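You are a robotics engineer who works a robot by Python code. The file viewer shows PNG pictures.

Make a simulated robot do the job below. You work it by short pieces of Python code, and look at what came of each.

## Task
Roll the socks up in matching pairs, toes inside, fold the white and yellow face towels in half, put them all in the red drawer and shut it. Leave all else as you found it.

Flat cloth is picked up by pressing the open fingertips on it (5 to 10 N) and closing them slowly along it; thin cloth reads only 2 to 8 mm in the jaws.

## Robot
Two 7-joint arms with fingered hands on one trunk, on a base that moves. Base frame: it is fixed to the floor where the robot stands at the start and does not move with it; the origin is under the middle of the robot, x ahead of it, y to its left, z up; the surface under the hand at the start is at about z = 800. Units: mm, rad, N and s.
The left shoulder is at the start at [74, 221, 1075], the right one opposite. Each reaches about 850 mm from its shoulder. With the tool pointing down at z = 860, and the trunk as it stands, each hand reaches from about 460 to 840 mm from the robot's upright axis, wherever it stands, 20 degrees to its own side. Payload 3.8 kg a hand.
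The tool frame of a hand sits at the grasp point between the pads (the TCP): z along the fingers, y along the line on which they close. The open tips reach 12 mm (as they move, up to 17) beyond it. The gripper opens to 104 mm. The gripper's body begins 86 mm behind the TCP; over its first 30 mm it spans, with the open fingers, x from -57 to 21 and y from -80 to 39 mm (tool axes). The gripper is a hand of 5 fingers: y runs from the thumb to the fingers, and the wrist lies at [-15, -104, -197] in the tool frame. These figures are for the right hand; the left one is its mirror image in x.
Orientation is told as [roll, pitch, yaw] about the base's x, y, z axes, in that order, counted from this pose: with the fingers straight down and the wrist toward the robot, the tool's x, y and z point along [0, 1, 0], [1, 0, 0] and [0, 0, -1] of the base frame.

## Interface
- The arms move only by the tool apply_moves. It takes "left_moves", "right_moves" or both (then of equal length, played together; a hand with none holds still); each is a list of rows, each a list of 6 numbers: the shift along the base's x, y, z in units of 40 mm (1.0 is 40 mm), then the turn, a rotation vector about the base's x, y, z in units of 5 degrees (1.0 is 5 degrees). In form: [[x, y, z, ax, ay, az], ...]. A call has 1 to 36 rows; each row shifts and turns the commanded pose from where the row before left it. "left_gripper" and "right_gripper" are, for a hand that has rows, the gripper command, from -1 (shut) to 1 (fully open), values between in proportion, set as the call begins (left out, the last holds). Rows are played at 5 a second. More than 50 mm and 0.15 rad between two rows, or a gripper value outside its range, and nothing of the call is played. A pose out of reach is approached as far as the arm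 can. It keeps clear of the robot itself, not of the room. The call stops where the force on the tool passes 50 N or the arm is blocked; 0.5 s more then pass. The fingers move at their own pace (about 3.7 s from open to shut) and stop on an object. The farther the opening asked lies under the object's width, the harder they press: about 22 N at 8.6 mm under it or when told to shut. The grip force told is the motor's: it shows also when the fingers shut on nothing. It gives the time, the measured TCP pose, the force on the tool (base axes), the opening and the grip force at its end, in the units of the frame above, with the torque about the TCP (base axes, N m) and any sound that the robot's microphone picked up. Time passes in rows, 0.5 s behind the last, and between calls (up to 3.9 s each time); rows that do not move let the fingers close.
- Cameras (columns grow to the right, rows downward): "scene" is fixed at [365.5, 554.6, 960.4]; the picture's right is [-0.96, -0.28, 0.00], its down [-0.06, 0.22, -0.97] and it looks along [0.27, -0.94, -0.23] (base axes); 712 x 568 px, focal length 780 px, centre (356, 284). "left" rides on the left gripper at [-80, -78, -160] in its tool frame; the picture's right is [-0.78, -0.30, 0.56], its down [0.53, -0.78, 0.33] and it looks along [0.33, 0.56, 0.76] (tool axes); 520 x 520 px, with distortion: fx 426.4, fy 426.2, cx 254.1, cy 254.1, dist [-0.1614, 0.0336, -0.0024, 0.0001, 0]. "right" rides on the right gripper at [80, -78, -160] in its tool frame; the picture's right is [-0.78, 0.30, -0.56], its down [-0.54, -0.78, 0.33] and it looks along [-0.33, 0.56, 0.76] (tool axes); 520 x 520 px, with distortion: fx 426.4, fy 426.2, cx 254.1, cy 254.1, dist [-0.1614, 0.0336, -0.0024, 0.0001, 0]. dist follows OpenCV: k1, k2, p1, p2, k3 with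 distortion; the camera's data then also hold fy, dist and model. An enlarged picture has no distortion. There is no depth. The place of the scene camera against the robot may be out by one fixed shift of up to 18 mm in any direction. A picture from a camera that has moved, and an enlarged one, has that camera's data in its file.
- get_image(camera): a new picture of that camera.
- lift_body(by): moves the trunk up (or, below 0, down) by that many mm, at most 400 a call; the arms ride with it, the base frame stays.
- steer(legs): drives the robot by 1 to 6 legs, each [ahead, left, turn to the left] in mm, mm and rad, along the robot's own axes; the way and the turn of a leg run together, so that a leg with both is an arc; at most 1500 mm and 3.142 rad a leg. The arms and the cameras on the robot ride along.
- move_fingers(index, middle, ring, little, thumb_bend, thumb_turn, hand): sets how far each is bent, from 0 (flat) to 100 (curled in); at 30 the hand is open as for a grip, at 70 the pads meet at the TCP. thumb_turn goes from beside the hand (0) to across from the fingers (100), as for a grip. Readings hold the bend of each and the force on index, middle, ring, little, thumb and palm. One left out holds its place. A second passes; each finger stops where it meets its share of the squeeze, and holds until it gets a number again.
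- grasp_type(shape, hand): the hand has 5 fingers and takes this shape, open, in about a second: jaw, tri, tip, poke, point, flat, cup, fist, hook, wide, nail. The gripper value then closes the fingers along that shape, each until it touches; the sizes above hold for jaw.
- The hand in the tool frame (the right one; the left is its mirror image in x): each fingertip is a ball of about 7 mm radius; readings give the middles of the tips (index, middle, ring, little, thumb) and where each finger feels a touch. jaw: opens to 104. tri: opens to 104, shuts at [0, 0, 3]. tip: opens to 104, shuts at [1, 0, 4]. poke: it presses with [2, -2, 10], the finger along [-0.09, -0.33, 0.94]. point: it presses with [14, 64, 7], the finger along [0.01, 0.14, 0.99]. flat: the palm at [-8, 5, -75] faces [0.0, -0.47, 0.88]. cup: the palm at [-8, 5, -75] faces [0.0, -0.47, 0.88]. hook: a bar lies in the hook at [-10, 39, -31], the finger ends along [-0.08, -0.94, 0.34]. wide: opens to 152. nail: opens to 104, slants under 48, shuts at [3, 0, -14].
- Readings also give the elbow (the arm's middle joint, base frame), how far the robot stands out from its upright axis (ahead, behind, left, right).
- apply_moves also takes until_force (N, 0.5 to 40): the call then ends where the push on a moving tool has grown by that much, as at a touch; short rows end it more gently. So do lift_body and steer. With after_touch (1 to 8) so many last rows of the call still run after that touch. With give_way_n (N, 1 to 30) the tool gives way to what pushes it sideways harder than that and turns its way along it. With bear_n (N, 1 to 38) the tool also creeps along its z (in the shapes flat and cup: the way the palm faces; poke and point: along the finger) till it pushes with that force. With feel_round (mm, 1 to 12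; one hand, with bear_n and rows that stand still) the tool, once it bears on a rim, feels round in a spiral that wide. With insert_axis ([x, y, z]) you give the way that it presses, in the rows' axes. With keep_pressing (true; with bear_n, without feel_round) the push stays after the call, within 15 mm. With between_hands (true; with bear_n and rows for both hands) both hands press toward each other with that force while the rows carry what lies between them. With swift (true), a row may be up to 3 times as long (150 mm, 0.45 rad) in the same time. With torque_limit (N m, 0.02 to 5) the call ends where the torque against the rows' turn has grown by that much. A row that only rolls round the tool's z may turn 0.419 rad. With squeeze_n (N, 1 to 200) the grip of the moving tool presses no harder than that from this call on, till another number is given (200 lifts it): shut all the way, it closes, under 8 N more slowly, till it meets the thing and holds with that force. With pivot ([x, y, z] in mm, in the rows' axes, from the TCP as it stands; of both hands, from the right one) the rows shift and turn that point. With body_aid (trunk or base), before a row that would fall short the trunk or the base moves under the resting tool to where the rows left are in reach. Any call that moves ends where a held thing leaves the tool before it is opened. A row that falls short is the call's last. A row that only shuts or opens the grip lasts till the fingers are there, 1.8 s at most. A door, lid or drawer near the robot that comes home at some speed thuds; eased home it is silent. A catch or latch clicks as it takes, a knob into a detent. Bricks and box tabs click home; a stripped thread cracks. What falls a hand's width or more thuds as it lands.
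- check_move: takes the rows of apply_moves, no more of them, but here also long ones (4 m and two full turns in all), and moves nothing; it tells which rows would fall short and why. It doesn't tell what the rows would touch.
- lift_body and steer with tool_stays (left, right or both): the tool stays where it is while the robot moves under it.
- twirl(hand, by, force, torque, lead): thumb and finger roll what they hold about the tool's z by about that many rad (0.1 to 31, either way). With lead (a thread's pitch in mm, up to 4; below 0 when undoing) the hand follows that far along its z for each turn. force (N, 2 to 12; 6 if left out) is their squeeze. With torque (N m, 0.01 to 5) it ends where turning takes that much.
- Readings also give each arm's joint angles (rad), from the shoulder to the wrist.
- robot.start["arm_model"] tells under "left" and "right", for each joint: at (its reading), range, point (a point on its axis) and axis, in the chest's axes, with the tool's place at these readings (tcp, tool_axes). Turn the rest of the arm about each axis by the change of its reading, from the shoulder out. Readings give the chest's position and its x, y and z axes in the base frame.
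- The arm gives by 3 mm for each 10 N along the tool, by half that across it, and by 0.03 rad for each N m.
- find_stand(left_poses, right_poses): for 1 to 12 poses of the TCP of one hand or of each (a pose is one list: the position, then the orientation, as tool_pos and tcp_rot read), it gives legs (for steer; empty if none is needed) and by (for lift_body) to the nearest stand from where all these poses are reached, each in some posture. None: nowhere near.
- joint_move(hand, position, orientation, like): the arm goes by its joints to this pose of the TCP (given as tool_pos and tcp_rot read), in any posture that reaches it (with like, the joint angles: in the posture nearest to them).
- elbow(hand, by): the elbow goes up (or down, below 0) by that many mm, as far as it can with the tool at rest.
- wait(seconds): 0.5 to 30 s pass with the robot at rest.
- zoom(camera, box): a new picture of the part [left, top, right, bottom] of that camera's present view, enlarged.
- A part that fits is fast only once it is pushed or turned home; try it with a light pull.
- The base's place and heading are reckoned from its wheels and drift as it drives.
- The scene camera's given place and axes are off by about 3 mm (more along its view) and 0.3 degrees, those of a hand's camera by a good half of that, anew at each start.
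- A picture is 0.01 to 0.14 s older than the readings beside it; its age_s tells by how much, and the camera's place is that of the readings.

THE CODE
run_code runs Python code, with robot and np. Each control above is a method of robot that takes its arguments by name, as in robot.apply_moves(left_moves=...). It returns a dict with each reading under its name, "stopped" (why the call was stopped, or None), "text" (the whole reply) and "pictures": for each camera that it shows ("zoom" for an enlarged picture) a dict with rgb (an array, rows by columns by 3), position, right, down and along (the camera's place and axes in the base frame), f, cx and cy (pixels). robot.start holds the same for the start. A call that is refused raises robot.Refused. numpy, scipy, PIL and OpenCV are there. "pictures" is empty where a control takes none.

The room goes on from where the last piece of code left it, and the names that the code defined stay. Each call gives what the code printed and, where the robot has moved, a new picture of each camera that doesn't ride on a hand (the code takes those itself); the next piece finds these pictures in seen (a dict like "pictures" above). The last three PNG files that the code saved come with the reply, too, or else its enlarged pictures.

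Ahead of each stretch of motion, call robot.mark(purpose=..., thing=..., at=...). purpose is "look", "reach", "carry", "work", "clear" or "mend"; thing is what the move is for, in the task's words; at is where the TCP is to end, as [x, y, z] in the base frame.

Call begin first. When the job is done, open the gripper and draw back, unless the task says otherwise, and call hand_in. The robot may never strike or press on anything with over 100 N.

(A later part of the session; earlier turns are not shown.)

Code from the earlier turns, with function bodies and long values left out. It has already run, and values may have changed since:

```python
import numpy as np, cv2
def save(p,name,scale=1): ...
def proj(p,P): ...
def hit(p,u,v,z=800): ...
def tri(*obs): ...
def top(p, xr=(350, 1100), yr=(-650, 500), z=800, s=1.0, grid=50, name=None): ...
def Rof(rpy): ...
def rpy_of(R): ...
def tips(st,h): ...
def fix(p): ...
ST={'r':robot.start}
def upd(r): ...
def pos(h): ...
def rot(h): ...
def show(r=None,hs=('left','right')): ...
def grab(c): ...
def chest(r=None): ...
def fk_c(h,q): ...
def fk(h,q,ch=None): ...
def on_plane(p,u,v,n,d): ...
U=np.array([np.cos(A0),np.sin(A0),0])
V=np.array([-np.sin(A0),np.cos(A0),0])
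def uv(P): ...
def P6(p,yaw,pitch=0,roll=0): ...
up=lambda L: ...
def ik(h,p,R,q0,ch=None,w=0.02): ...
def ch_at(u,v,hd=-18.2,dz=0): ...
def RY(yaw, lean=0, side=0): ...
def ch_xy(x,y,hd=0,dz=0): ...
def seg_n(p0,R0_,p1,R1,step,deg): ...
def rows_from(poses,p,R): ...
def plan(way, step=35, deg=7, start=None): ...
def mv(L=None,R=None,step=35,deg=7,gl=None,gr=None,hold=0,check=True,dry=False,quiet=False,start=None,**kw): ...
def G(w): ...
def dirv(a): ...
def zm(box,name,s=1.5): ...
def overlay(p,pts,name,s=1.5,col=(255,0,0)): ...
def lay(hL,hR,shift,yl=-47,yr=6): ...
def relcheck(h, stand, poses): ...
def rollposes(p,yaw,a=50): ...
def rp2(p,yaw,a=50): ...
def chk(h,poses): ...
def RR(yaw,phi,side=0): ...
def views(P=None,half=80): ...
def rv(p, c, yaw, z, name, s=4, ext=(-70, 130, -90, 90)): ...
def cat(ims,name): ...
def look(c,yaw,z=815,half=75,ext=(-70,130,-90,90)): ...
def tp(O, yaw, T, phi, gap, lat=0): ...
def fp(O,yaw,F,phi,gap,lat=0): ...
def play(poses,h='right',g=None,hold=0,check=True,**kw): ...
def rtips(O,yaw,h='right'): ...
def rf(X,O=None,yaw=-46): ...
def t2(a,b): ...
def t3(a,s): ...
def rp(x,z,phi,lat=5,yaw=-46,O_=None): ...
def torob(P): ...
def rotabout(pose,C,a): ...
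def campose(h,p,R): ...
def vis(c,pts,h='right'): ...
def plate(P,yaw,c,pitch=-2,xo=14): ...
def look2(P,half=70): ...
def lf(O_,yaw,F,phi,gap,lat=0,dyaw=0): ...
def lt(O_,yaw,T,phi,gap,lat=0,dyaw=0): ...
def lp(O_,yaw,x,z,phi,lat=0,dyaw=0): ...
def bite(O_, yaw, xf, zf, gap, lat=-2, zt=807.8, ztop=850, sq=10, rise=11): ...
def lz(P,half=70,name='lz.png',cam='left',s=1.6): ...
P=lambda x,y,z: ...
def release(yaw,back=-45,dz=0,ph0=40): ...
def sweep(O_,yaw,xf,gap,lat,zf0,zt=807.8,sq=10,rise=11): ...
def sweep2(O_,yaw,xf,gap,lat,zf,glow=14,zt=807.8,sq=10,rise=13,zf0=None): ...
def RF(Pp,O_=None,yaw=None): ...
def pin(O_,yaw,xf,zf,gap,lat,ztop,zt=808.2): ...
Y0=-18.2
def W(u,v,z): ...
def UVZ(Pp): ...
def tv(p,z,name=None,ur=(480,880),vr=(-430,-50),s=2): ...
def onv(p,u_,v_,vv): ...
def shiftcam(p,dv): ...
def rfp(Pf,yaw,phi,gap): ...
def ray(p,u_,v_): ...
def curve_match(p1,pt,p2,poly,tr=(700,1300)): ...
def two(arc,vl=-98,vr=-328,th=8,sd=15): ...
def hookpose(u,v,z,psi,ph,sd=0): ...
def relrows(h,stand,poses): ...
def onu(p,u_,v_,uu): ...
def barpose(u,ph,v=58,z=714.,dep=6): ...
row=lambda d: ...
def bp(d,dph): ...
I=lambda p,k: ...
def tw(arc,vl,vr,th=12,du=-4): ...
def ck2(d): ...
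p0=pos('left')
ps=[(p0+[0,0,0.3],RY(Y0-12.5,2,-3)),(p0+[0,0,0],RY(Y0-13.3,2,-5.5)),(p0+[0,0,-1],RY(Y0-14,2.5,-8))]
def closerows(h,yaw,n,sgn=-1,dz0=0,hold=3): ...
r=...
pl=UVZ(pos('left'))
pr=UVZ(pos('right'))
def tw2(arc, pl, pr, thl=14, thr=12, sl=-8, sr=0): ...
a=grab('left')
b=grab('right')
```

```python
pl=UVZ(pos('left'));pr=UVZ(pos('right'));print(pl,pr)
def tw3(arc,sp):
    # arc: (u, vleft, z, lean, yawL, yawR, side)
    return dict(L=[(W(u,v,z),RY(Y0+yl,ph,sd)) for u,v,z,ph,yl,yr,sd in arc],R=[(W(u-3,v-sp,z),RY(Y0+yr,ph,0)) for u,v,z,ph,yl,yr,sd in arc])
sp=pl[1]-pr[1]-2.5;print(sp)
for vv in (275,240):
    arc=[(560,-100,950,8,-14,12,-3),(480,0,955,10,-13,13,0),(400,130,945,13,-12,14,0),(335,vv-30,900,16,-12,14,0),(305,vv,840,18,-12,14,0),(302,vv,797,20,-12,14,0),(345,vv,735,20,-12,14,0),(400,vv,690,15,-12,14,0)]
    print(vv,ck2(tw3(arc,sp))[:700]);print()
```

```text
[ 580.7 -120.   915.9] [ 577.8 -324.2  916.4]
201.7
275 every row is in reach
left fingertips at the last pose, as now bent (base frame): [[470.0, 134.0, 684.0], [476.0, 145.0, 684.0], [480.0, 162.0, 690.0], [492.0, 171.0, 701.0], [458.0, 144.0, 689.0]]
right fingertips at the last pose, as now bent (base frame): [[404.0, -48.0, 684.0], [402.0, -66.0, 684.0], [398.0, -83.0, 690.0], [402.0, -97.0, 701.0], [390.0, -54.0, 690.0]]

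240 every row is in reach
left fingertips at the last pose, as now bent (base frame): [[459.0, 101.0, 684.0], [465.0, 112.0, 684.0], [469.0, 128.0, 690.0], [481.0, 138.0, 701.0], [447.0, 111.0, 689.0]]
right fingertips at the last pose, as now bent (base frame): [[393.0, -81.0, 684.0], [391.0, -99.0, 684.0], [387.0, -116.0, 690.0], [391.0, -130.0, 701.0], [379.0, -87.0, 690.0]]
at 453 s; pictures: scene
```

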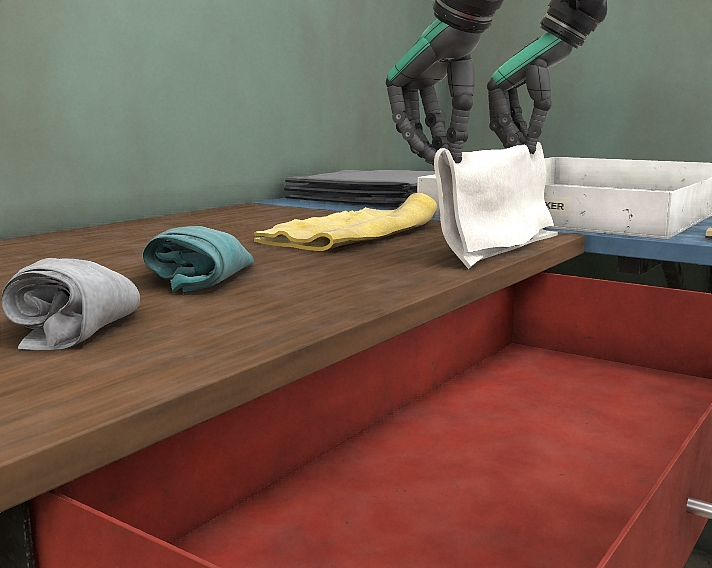

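```python
vv=275
robot.mark(purpose="carry",thing="white face towel",at=[float(x) for x in W(400,vv,685)])
arc=[(566,-108,945,8,-14,12,-4),(530,-65,957,9,-13.5,12.5,-2),(480,5,957,10,-13,13,0),(400,130,945,13,-12,14,0),(345,vv-45,912,16,-12,14,0),(318,vv-8,865,18,-12,14,0),(310,vv,825,19,-12,14,0)]
mv(**tw3(arc,sp),step=30,hold=1)
print(UVZ(pos('left')),UVZ(pos('right')),ST['r']['chest position'])
a=grab('left');b=grab('right');cat([I(a,1.4),I(b,1.4)],'l.png')
cat([tv(a,690,None,ur=(220,580),vr=(-20,420),s=1.6),tv(b,690,None,ur=(220,580),vr=(-20,420),s=1.6)],'t.png')
```

```text
t 457.3 stopped None
  left [379.7, 163.5, 825.8] [  0.   19.  -30.3] F [-1.5, -4.5, -0.4] w 0.0 gf 15.8 ff [0.0, 0.0, 0.0, 0.0, 0.0, 0.0] q [0.447, 1.606, -0.993, 2.272, 0.937, -0.834, 0.705]
  right [314.2, -26.4, 825.3] [ 0.2 18.9 -4.6] F [1.7, 3.3, -0.6] w 0.0 gf 16.0 ff [0.0, 0.0, 0.0, 0.0, 0.1, 0.0] q [1.026, 0.173, -1.569, 1.824, 0.644, -1.559, 1.389]
[309.6 273.9 825.8] [306.7  73.1 825.3] [-16.0, -32.4, 1219.7]
at 458 s; pictures: scene, l.png, t.png
```

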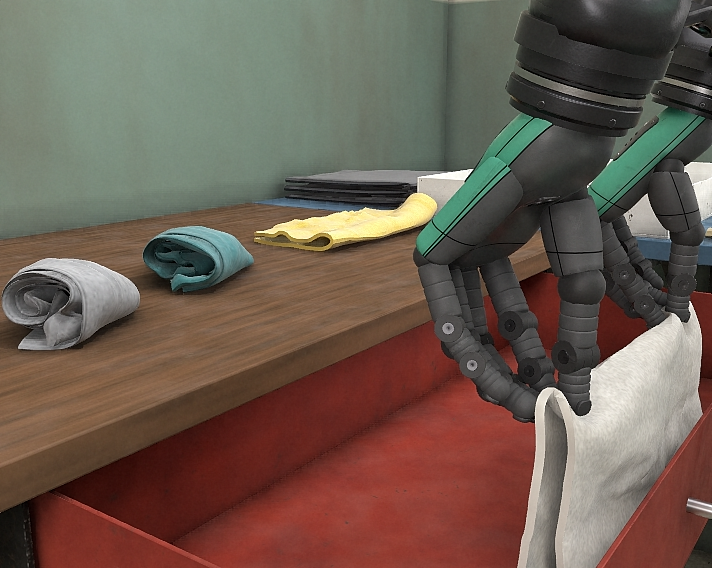

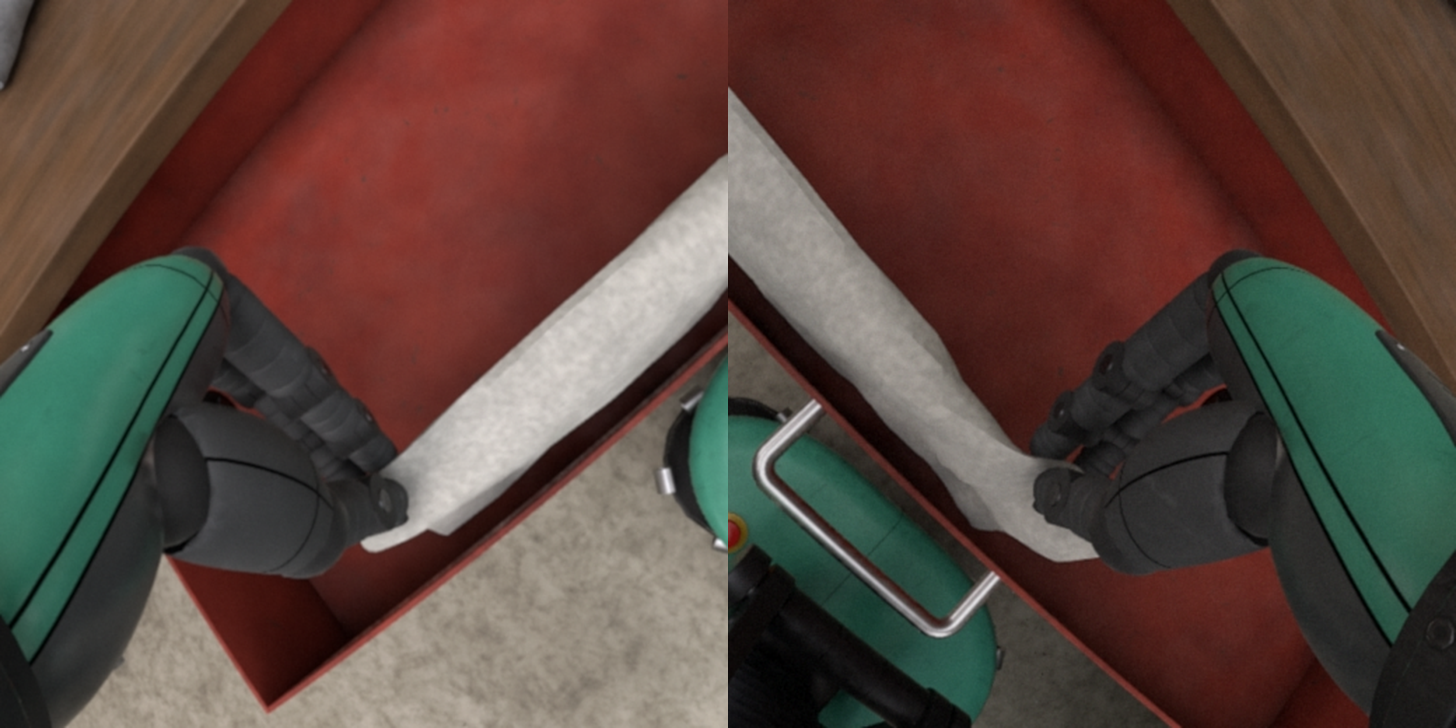

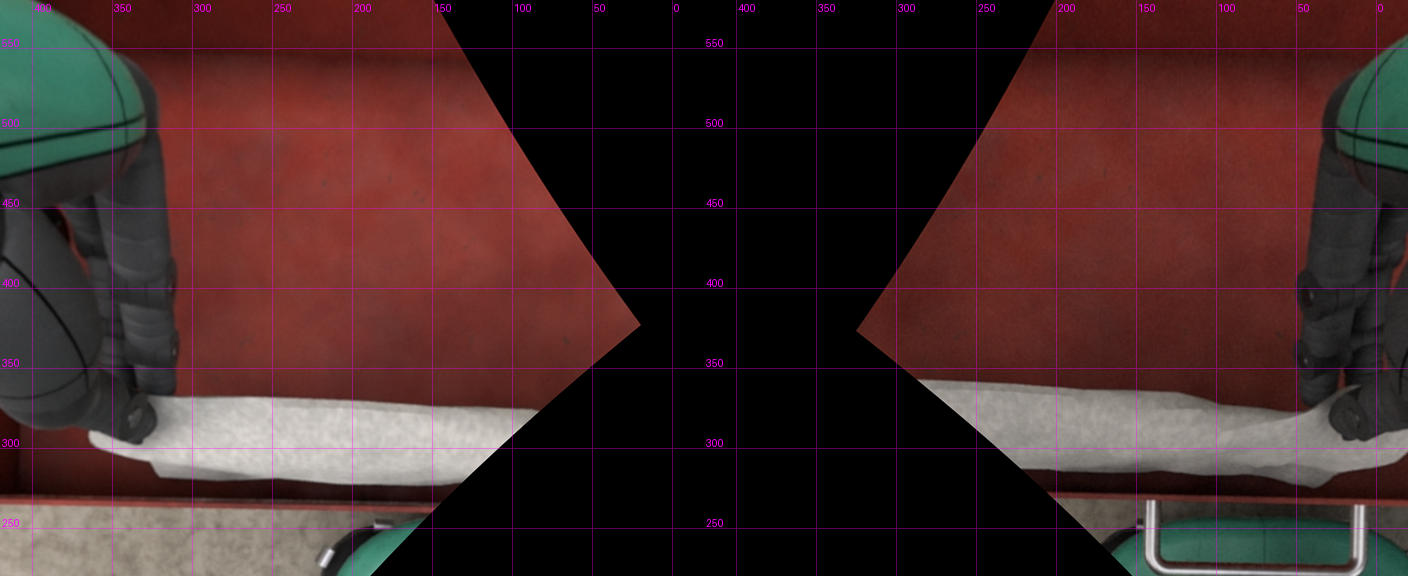

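```python
arc=[(302,vv,812,19,-12,14,0),(299,vv,802,19,-12,14,0),(304,vv,794,19,-12,14,0),(314,vv,787,20,-12,14,0),(325,vv,779,20,-12,14,0),(337,vv,766,20,-12,14,0),(361,vv,738,20,-12,14,0)]
d=tw3(arc,sp-3)
mv(**d,step=12,hold=0)
print(UVZ(pos('left')),UVZ(pos('right')))
a=grab('left');b=grab('right');cat([I(a,1.4),I(b,1.4)],'l.png')
cat([tv(a,675,None,ur=(220,580),vr=(-20,420),s=1.6),tv(b,675,None,ur=(220,580),vr=(-20,420),s=1.6)],'t.png')
```

```text
t 462.6 stopped None
  left [428.8, 149.2, 737.9] [  0.2  20.3 -30.4] F [-1.3, -3.1, -0.3] w 0.0 gf 16.2 ff [0.1, 0.0, 0.1, 0.1, 0.0, 0.0] q [0.454, 1.26, -1.025, 1.901, 0.873, -0.86, 0.553]
  right [363.9, -40.1, 738.1] [-0.2 20.4 -4.1] F [1.2, 2.0, -0.5] w 0.0 gf 16.6 ff [0.1, 0.0, 0.1, 0.0, 0.1, 0.0] q [0.969, 0.101, -1.611, 1.456, 0.628, -1.302, 1.23]
[360.7 275.7 737.9] [358.2  75.6 738.1]
at 463 s; pictures: scene, l.png, t.png
```

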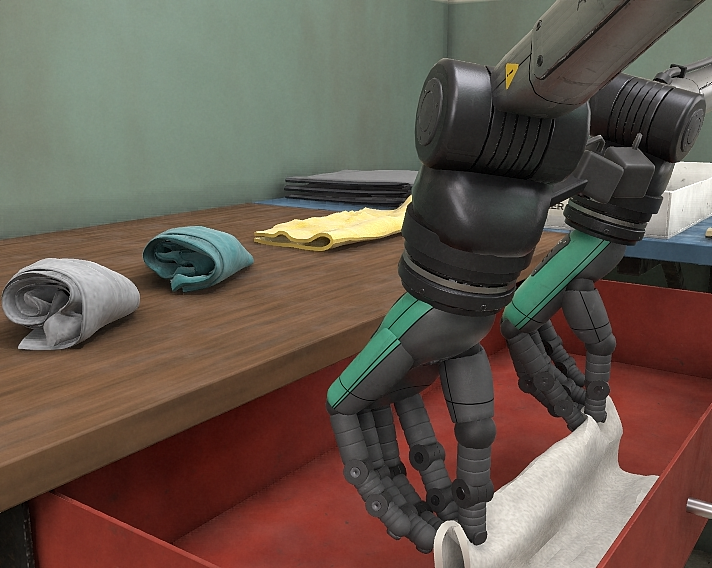

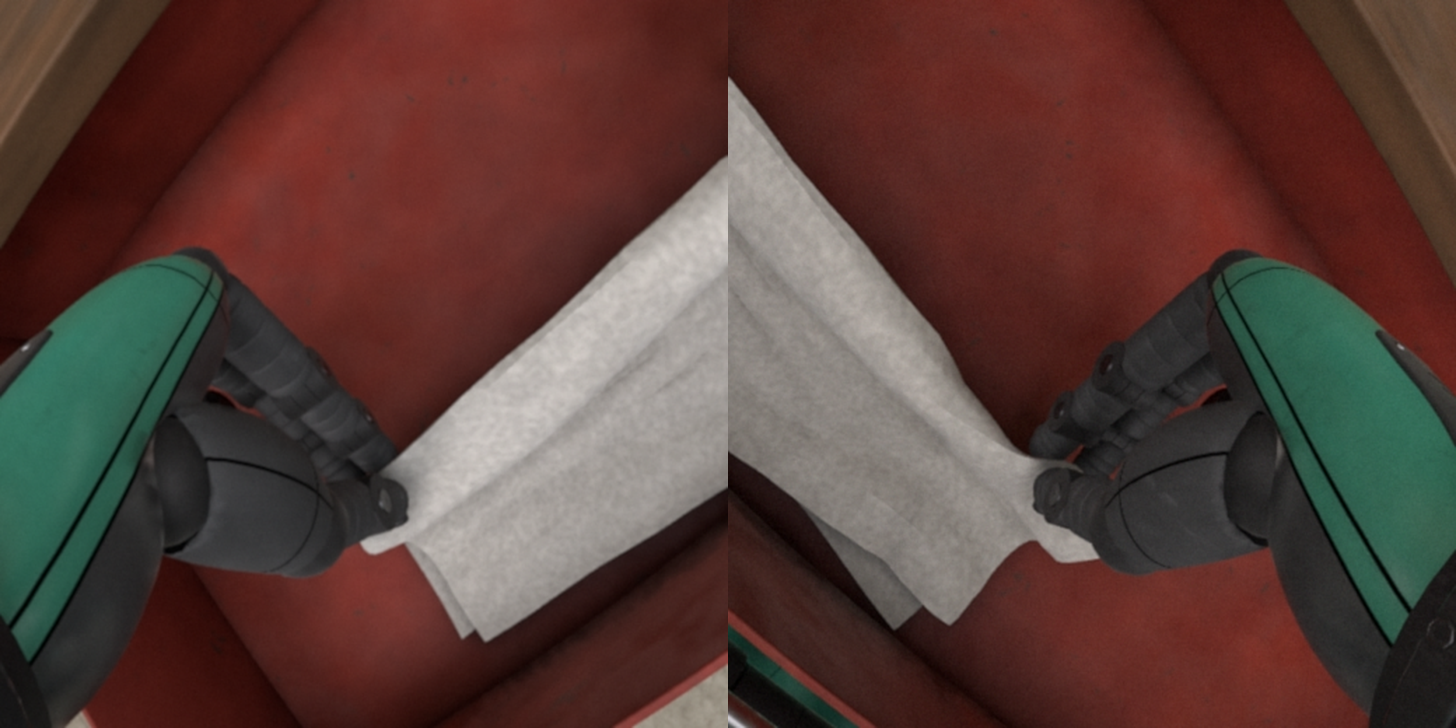

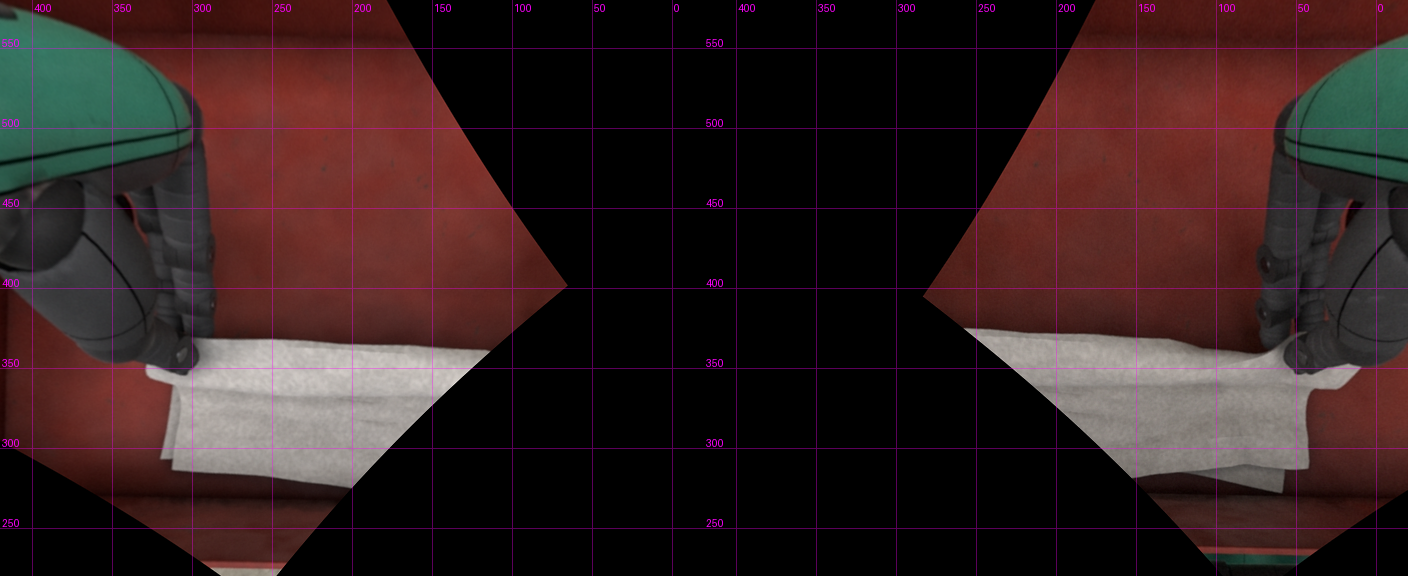

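```python
arc=[(375,vv,723,21,-12,14,0),(390,vv,707,22,-12,14,0),(401,vv,695,22,-12,14,0),(407,vv,688,22,-12,14,0)]
d=tw3(arc,sp-5)
mv(**d,step=11,hold=1)
print(UVZ(pos('left')),UVZ(pos('right')))
for h in('left','right'): print(h,[UVZ(t) for t in tips(ST['r'],h)[[0,1,4]]])
a=grab('left');b=grab('right');cat([I(a,1.4),I(b,1.4)],'l.png')
cat([tv(a,675,None,ur=(220,580),vr=(-20,420),s=1.6),tv(b,675,None,ur=(220,580),vr=(-20,420),s=1.6)],'t.png')
```

```text
t 464.5 stopped None
  left [473.2, 134.4, 687.6] [ -0.1  22.  -30. ] F [-0.5, -1.2, 0.7] w 0.0 gf 15.9 ff [0.0, 0.0, 0.0, 0.1, 0.0, 0.1] q [0.564, 1.03, -1.091, 1.573, 0.925, -0.857, 0.403]
  right [407.8, -51.7, 688.4] [ 0.5 22.1 -3.8] F [0.7, -0.1, 0.4] w 0.0 gf 16.2 ff [0.0, 0.0, 0.0, 0.0, 0.1, 0.0] q [0.946, -0.023, -1.604, 1.082, 0.705, -1.108, 1.058]
[407.5 275.5 687.6] [403.5  78.3 688.4]
left [array([411.3, 272.7, 680. ]), array([412.8, 286.3, 681.8]), array([396.7, 278.6, 687.5])]
right [array([404.5,  85.6, 681.9]), array([408. ,  67.4, 682.6]), array([394.5,  76. , 689.3])]
at 465 s; pictures: scene, l.png, t.png
```

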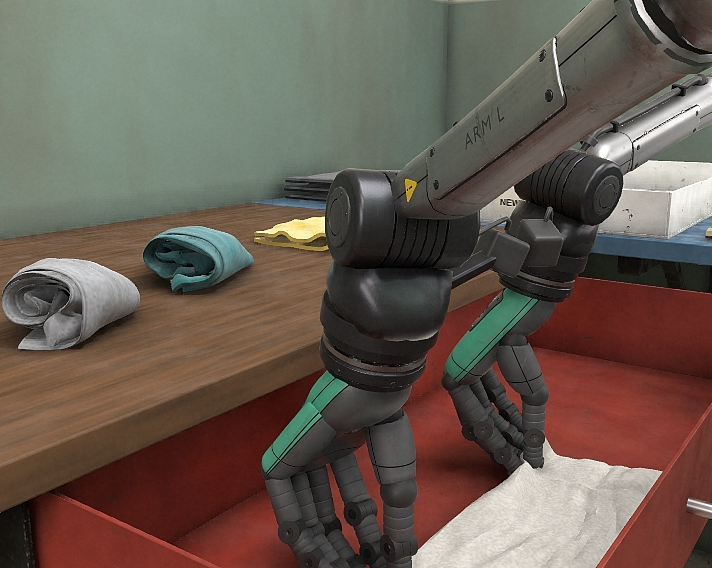

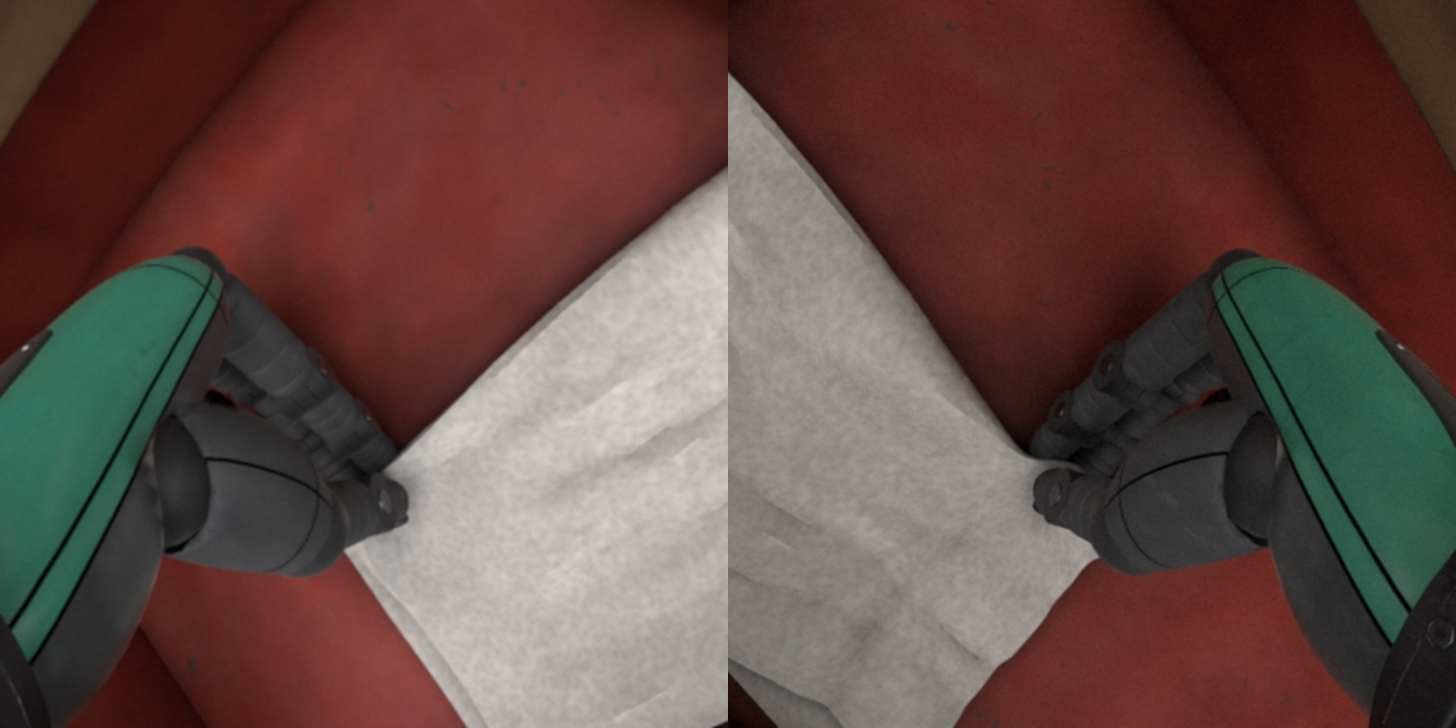

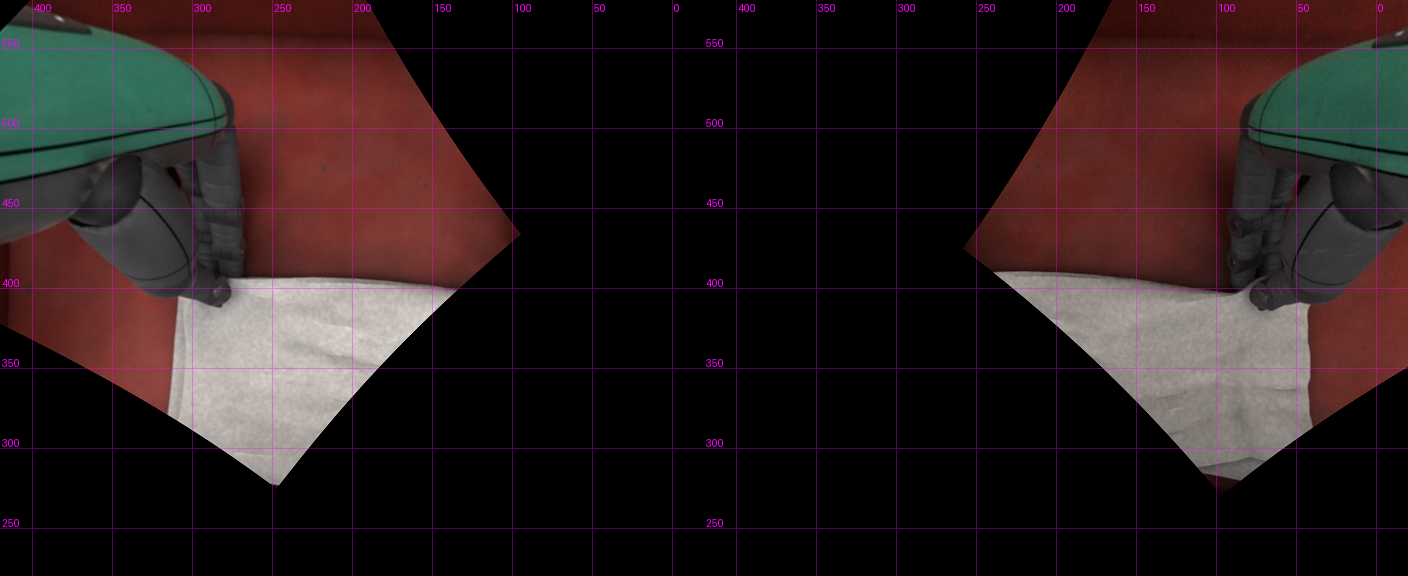

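```python
def thp(T,yaw,ph,g,sd=0):
    R_=RY(yaw,ph,sd);return (np.array(T,float)-R_@np.array([0,-(g/2+7.5),3.]),R_)
def play2(Lp,Rp,gl=None,gr=None,hold=0,check=True,**kw):
    rl=rows_from(Lp,pos('left'),rot('left'))+[[0.]*6]*hold;rr=rows_from(Rp,pos('right'),rot('right'))+[[0.]*6]*hold
    if check:
        t=robot.check_move(left_moves=rl,right_moves=rr)['text']
        if 'every row is in reach' not in t: raise RuntimeError(t[:700])
    if gl is not None: kw['left_gripper']=G(gl)
    if gr is not None: kw['right_gripper']=G(gr)
    r=upd(robot.apply_moves(left_moves=rl,right_moves=rr,**kw));show(r);return r
robot.mark(purpose="clear",thing="white face towel",at=[float(x) for x in W(415,250,830)])
TL=tips(ST['r'],'left')[4];TR=tips(ST['r'],'right')[4]
seq=[(0.5,0,18,5.6),(1,0,14,11),(1.5,0,11,17),(2,0.5,8,22),(2.5,2,5,28),(3,6,3,34),(3,16,1,36),(1,34,0,36),(-2,60,0,36),(-4,92,0,36),(-4,126,0,36)]
Lp=[thp(TL+du*U+[0,0,dz],Y0-12,ph,g) for du,dz,ph,g in seq];Rp=[thp(TR+du*U+[0,0,dz-1],Y0+14,ph,g) for du,dz,ph,g in seq]
play2(Lp,Rp,36,36)
print(UVZ(pos('left')),UVZ(pos('right')))
a=grab('left');b=grab('right');cat([I(a,1.4),I(b,1.4)],'l.png')
cat([tv(a,675,None,ur=(220,580),vr=(-20,420),s=1.6),tv(b,675,None,ur=(220,580),vr=(-20,420),s=1.6)],'t.png')
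```

```text
t 467.2 stopped None
  left [481.9, 128.8, 816.2] [  0.   -0.3 -30.1] F [-0.2, -0.4, -0.4] w 37.0 gf 0.1 ff [0.0, 0.0, 0.1, 0.0, 0.0, 0.1] q [0.358, 1.435, -0.878, 2.066, 0.634, -0.599, 0.815]
  right [420.1, -52.0, 816.5] [ 0.  -0.1 -4.3] F [0.5, -0.9, -0.6] w 36.7 gf 0.1 ff [0.0, 0.0, 0.0, 0.0, 0.0, 0.0] q [1.068, 0.182, -1.618, 1.676, 0.353, -1.333, 1.389]
[417.6 272.9 816.2] [415.3  81.8 816.5]
at 467 s; pictures: scene, l.png, t.png
```

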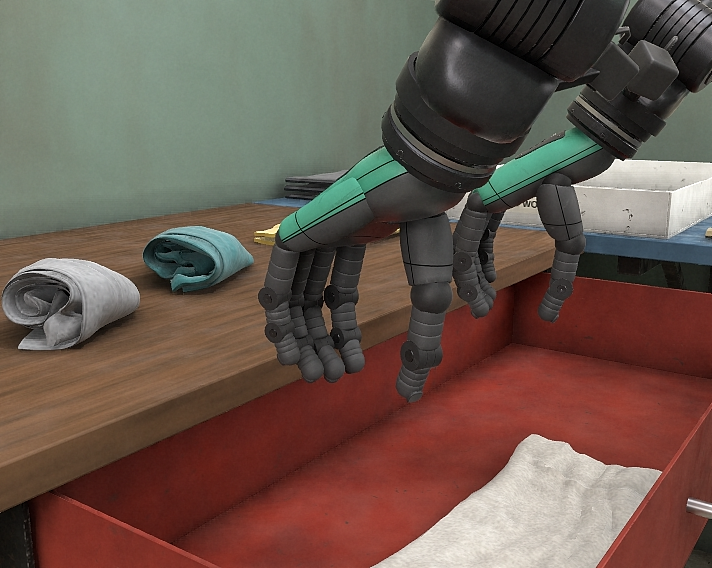

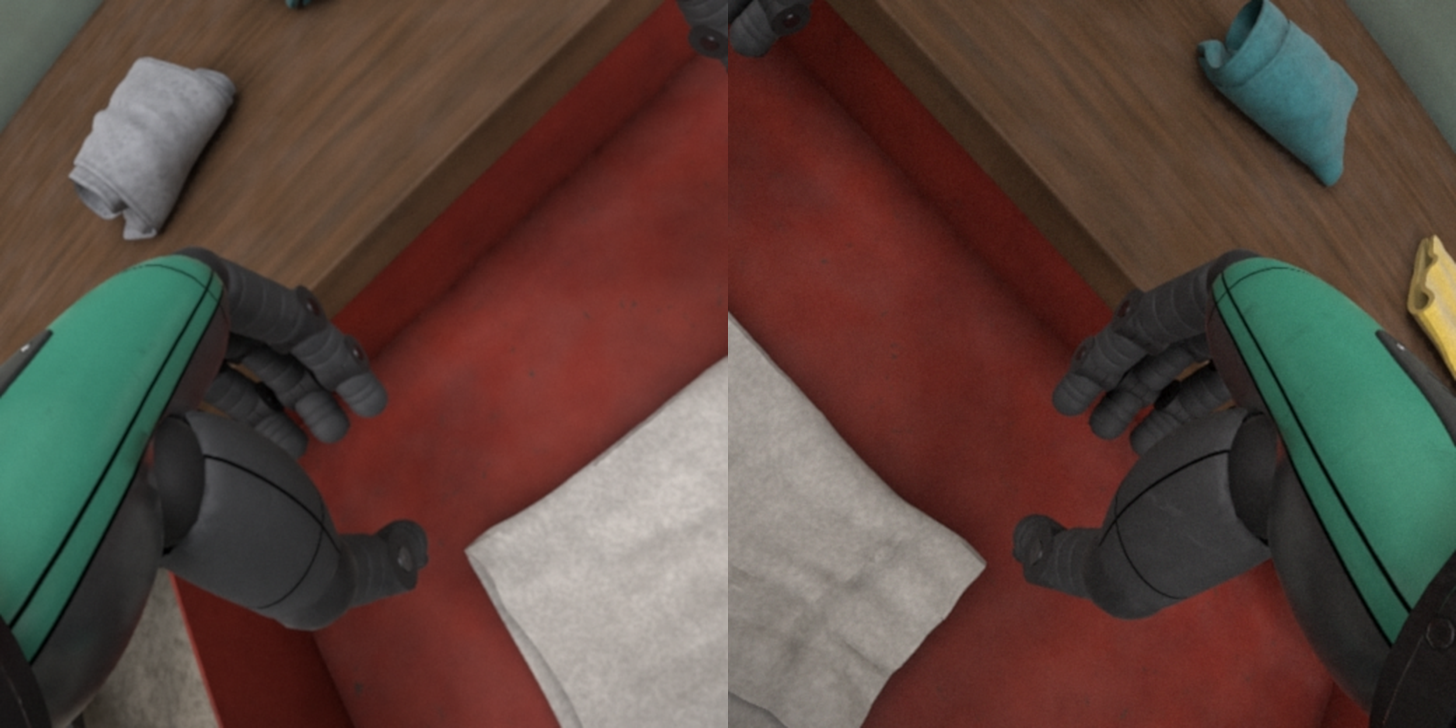

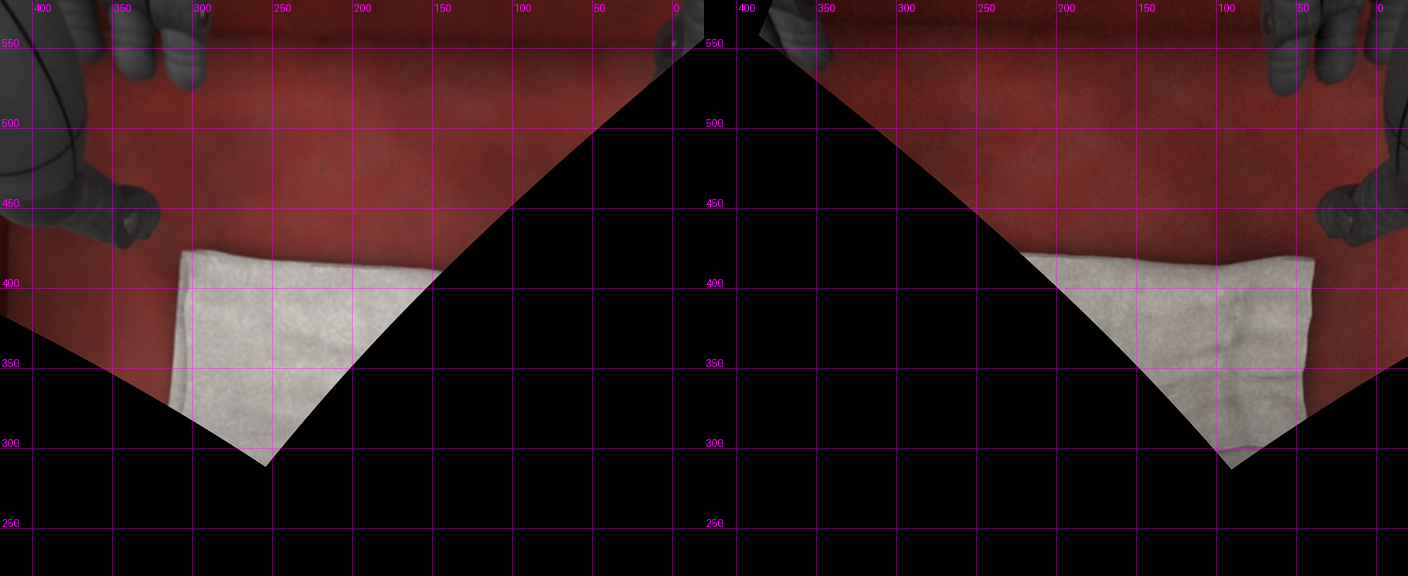

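```python
robot.mark(purpose="look",thing="white face towel",at=[float(x) for x in W(420,262,880)])
mv(L=[(W(420,262,880),RY(Y0-12,14))],R=[(W(420,66,880),RY(Y0+14,14))],step=30)
a=grab('left');b=grab('right');cat([I(a,1.4),I(b,1.4)],'l.png')
qa=lz(W(340,230,672),125,None,'left');qb=lz(W(340,120,672),125,None,'right')
cat([tv(qa,674,None,ur=(240,460),vr=(130,350),s=3),tv(qb,674,None,ur=(240,460),vr=(10,230),s=3)],'t.png')
```

```text
t 468.3 stopped None
  left [480.8, 118.4, 880.2] [  0.3  14.2 -30.2] F [0.3, 0.2, -0.7] w 37.0 gf 0.1 ff [0.0, 0.0, 0.0, 0.1, 0.0, 0.0] q [0.586, 1.339, -0.798, 2.063, 1.065, -1.082, 0.513]
  right [420.2, -68.8, 880.4] [-0.2 13.9 -4.4] F [0.4, -0.9, -0.6] w 36.7 gf 0.0 ff [0.0, 0.1, 0.1, 0.1, 0.0, 0.0] q [1.161, 0.176, -1.433, 1.648, 0.726, -1.494, 1.173]
at 468 s; pictures: scene, l.png, t.png
```

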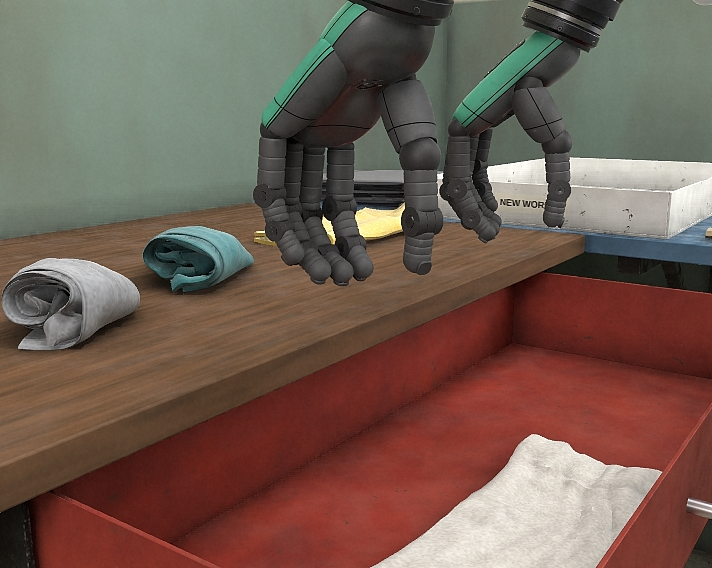

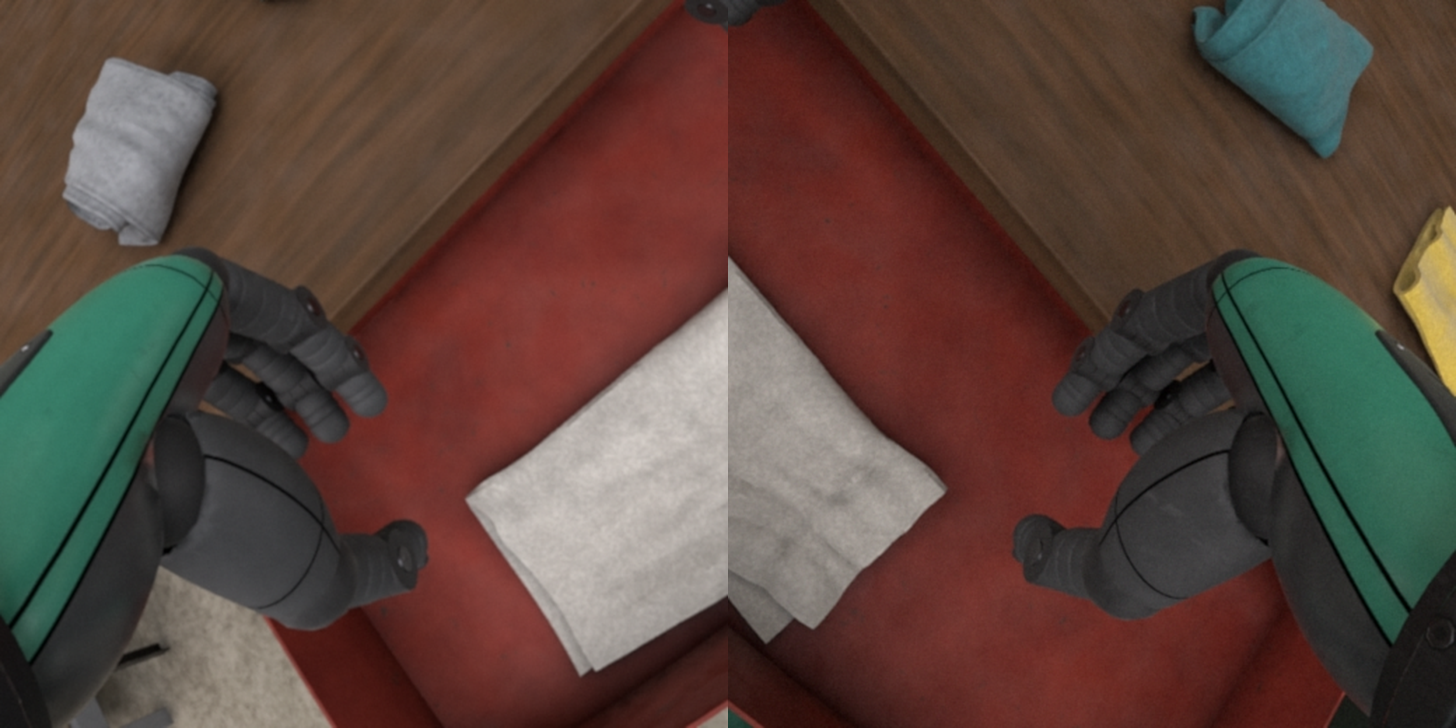

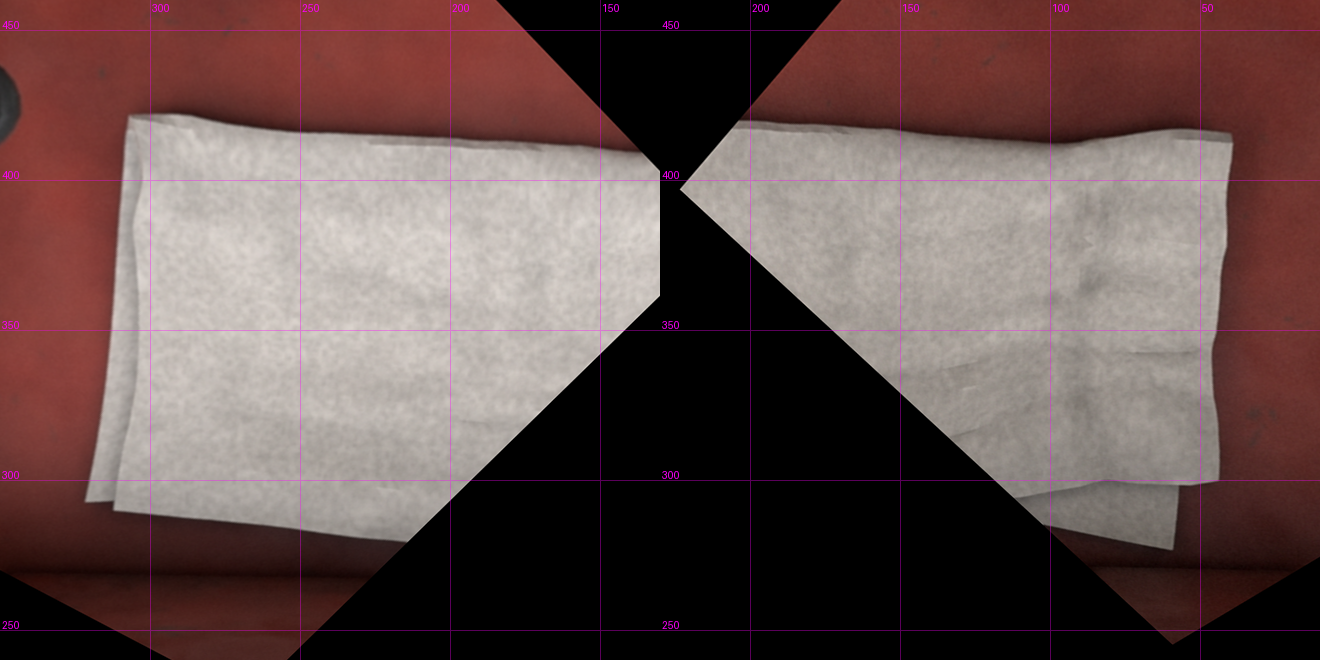

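```python
robot.mark(purpose="work",thing="white face towel",at=[float(x) for x in W(322,78,690)])
yw=Y0+10
def fp(u,v,z,ph=18,g=14): return rfp(W(u,v,z),yw,ph,g)
mv(R=[fp(385,70,790,16),fp(360,72,720),fp(356,72,694)],step=[35,25,12],gr=G(14))
r=upd(robot.apply_moves(right_moves=[[0,0,-0.05,0,0,0]]*4+[[0.]*6]*3,bear_n=2));show(r,['right'])
print([UVZ(t) for t in tips(ST['r'],'right')])
b=grab('right');save(b,'l.png',1.5)
tv(b,674,'t.png',ur=(240,460),vr=(10,230),s=3)
lz(W(350,90,690),130,'z.png','scene',1.2)
```

```text
t 470.5 stopped None
  right [347.8, -41.1, 702.1] [-0.3 18.1 -7.9] F [0.2, -0.8, -0.2] w 14.9 gf 0.1 ff [0.1, 0.0, 0.0, 0.0, 0.1, 0.0] q [0.899, 0.11, -1.66, 1.44, 0.508, -1.26, 1.354]
t 472.2 stopped None
  right [347.4, -41.1, 692.3] [-0.2 17.9 -7.9] F [0.7, -1.1, 2.5] w 14.0 gf 0.1 ff [0.0, 0.0, 0.0, 0.0, 0.0, 0.0] q [0.883, 0.103, -1.665, 1.41, 0.492, -1.237, 1.353]
[array([352.7,  76.9, 684.5]), array([356.4,  60.9, 684.4]), array([361.9,  45.3, 688.1]), array([369.1,  30.8, 698.9]), array([327.6,  66.7, 693.6])]
at 472 s; pictures: scene, l.png, t.png, z.png
```

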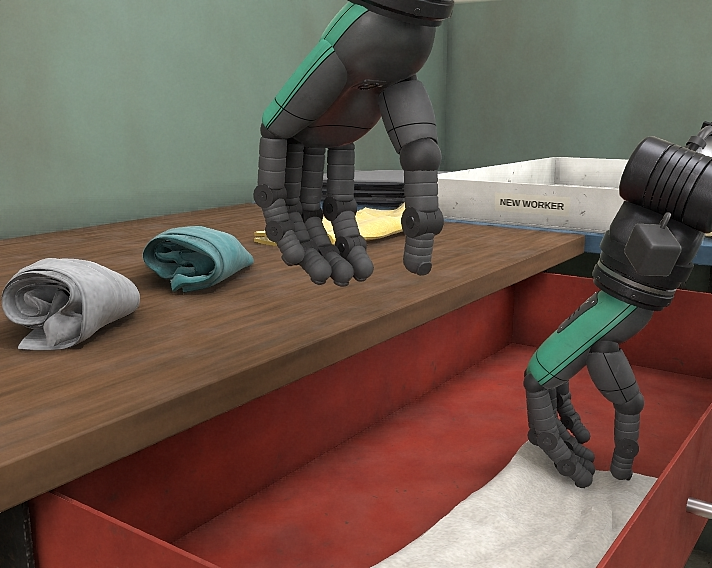

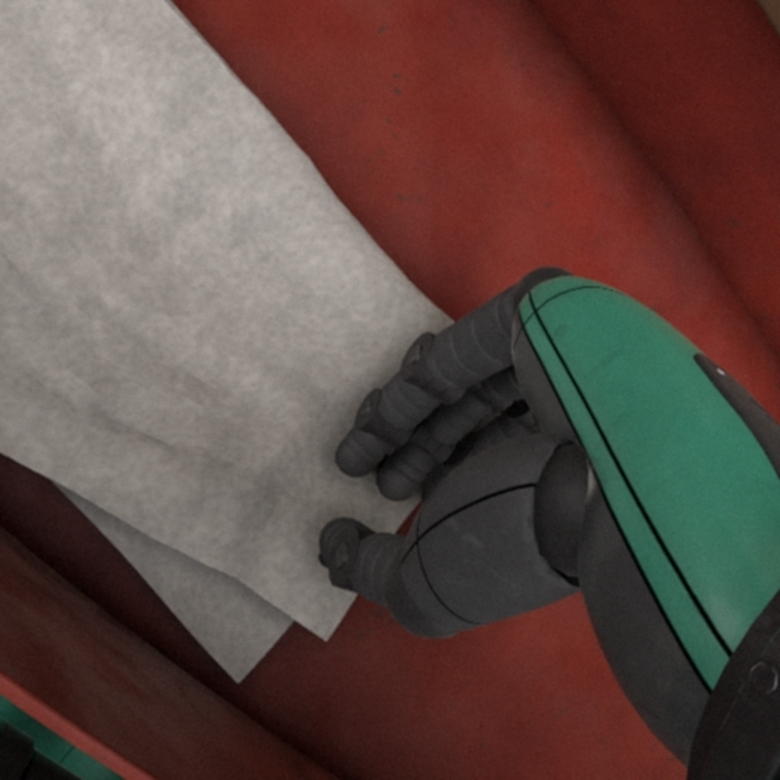

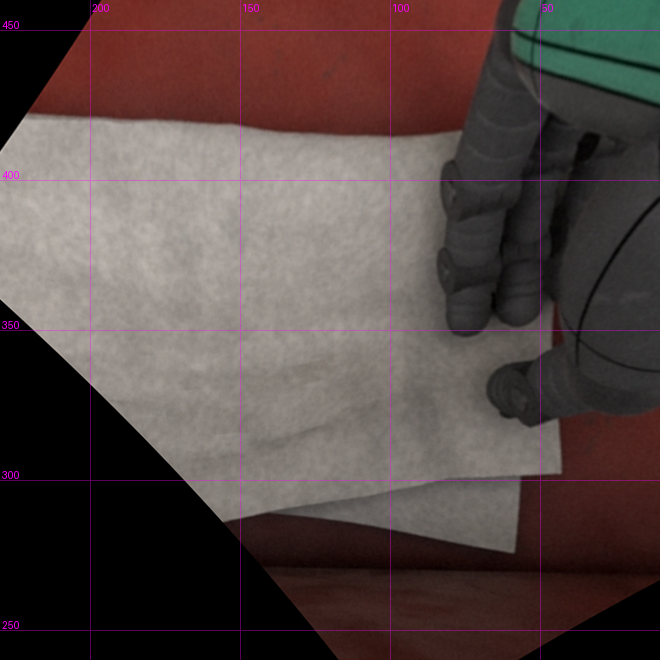

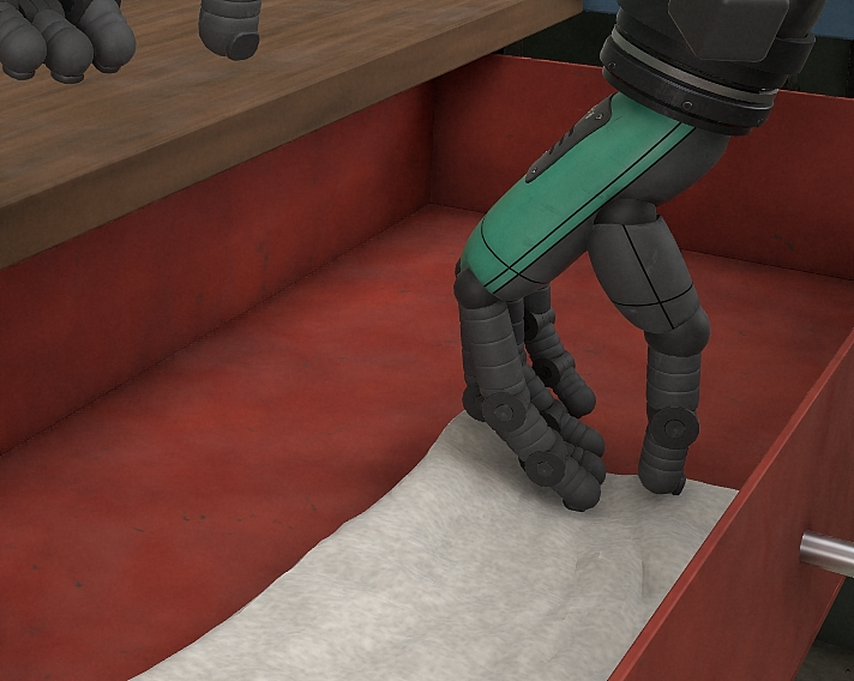

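```python
dd=(-U*3.5+V*1.0)/40
r=upd(robot.apply_moves(right_moves=[[float(dd[0]),float(dd[1]),0,0,0,0]]*2,bear_n=1.5));show(r,['right'])
print([UVZ(t) for t in tips(ST['r'],'right')[[0,1,4]]])
b=grab('right');save(b,'l.png',1.5)
tv(b,674,'t.png',ur=(240,460),vr=(10,230),s=3)
```

```text
t 473.0 stopped None
  right [342.0, -37.3, 693.5] [-0.3 17.9 -7.9] F [0.7, -1.3, 1.8] w 14.9 gf 0.0 ff [0.1, 0.0, 0.0, 0.0, 0.0, 0.0] q [0.878, 0.101, -1.669, 1.426, 0.483, -1.25, 1.365]
[array([348.9,  79.4, 684.5]), array([350.6,  61.9, 685.6]), array([321.3,  68.6, 694.8])]
at 473 s; pictures: scene, l.png, t.png
```

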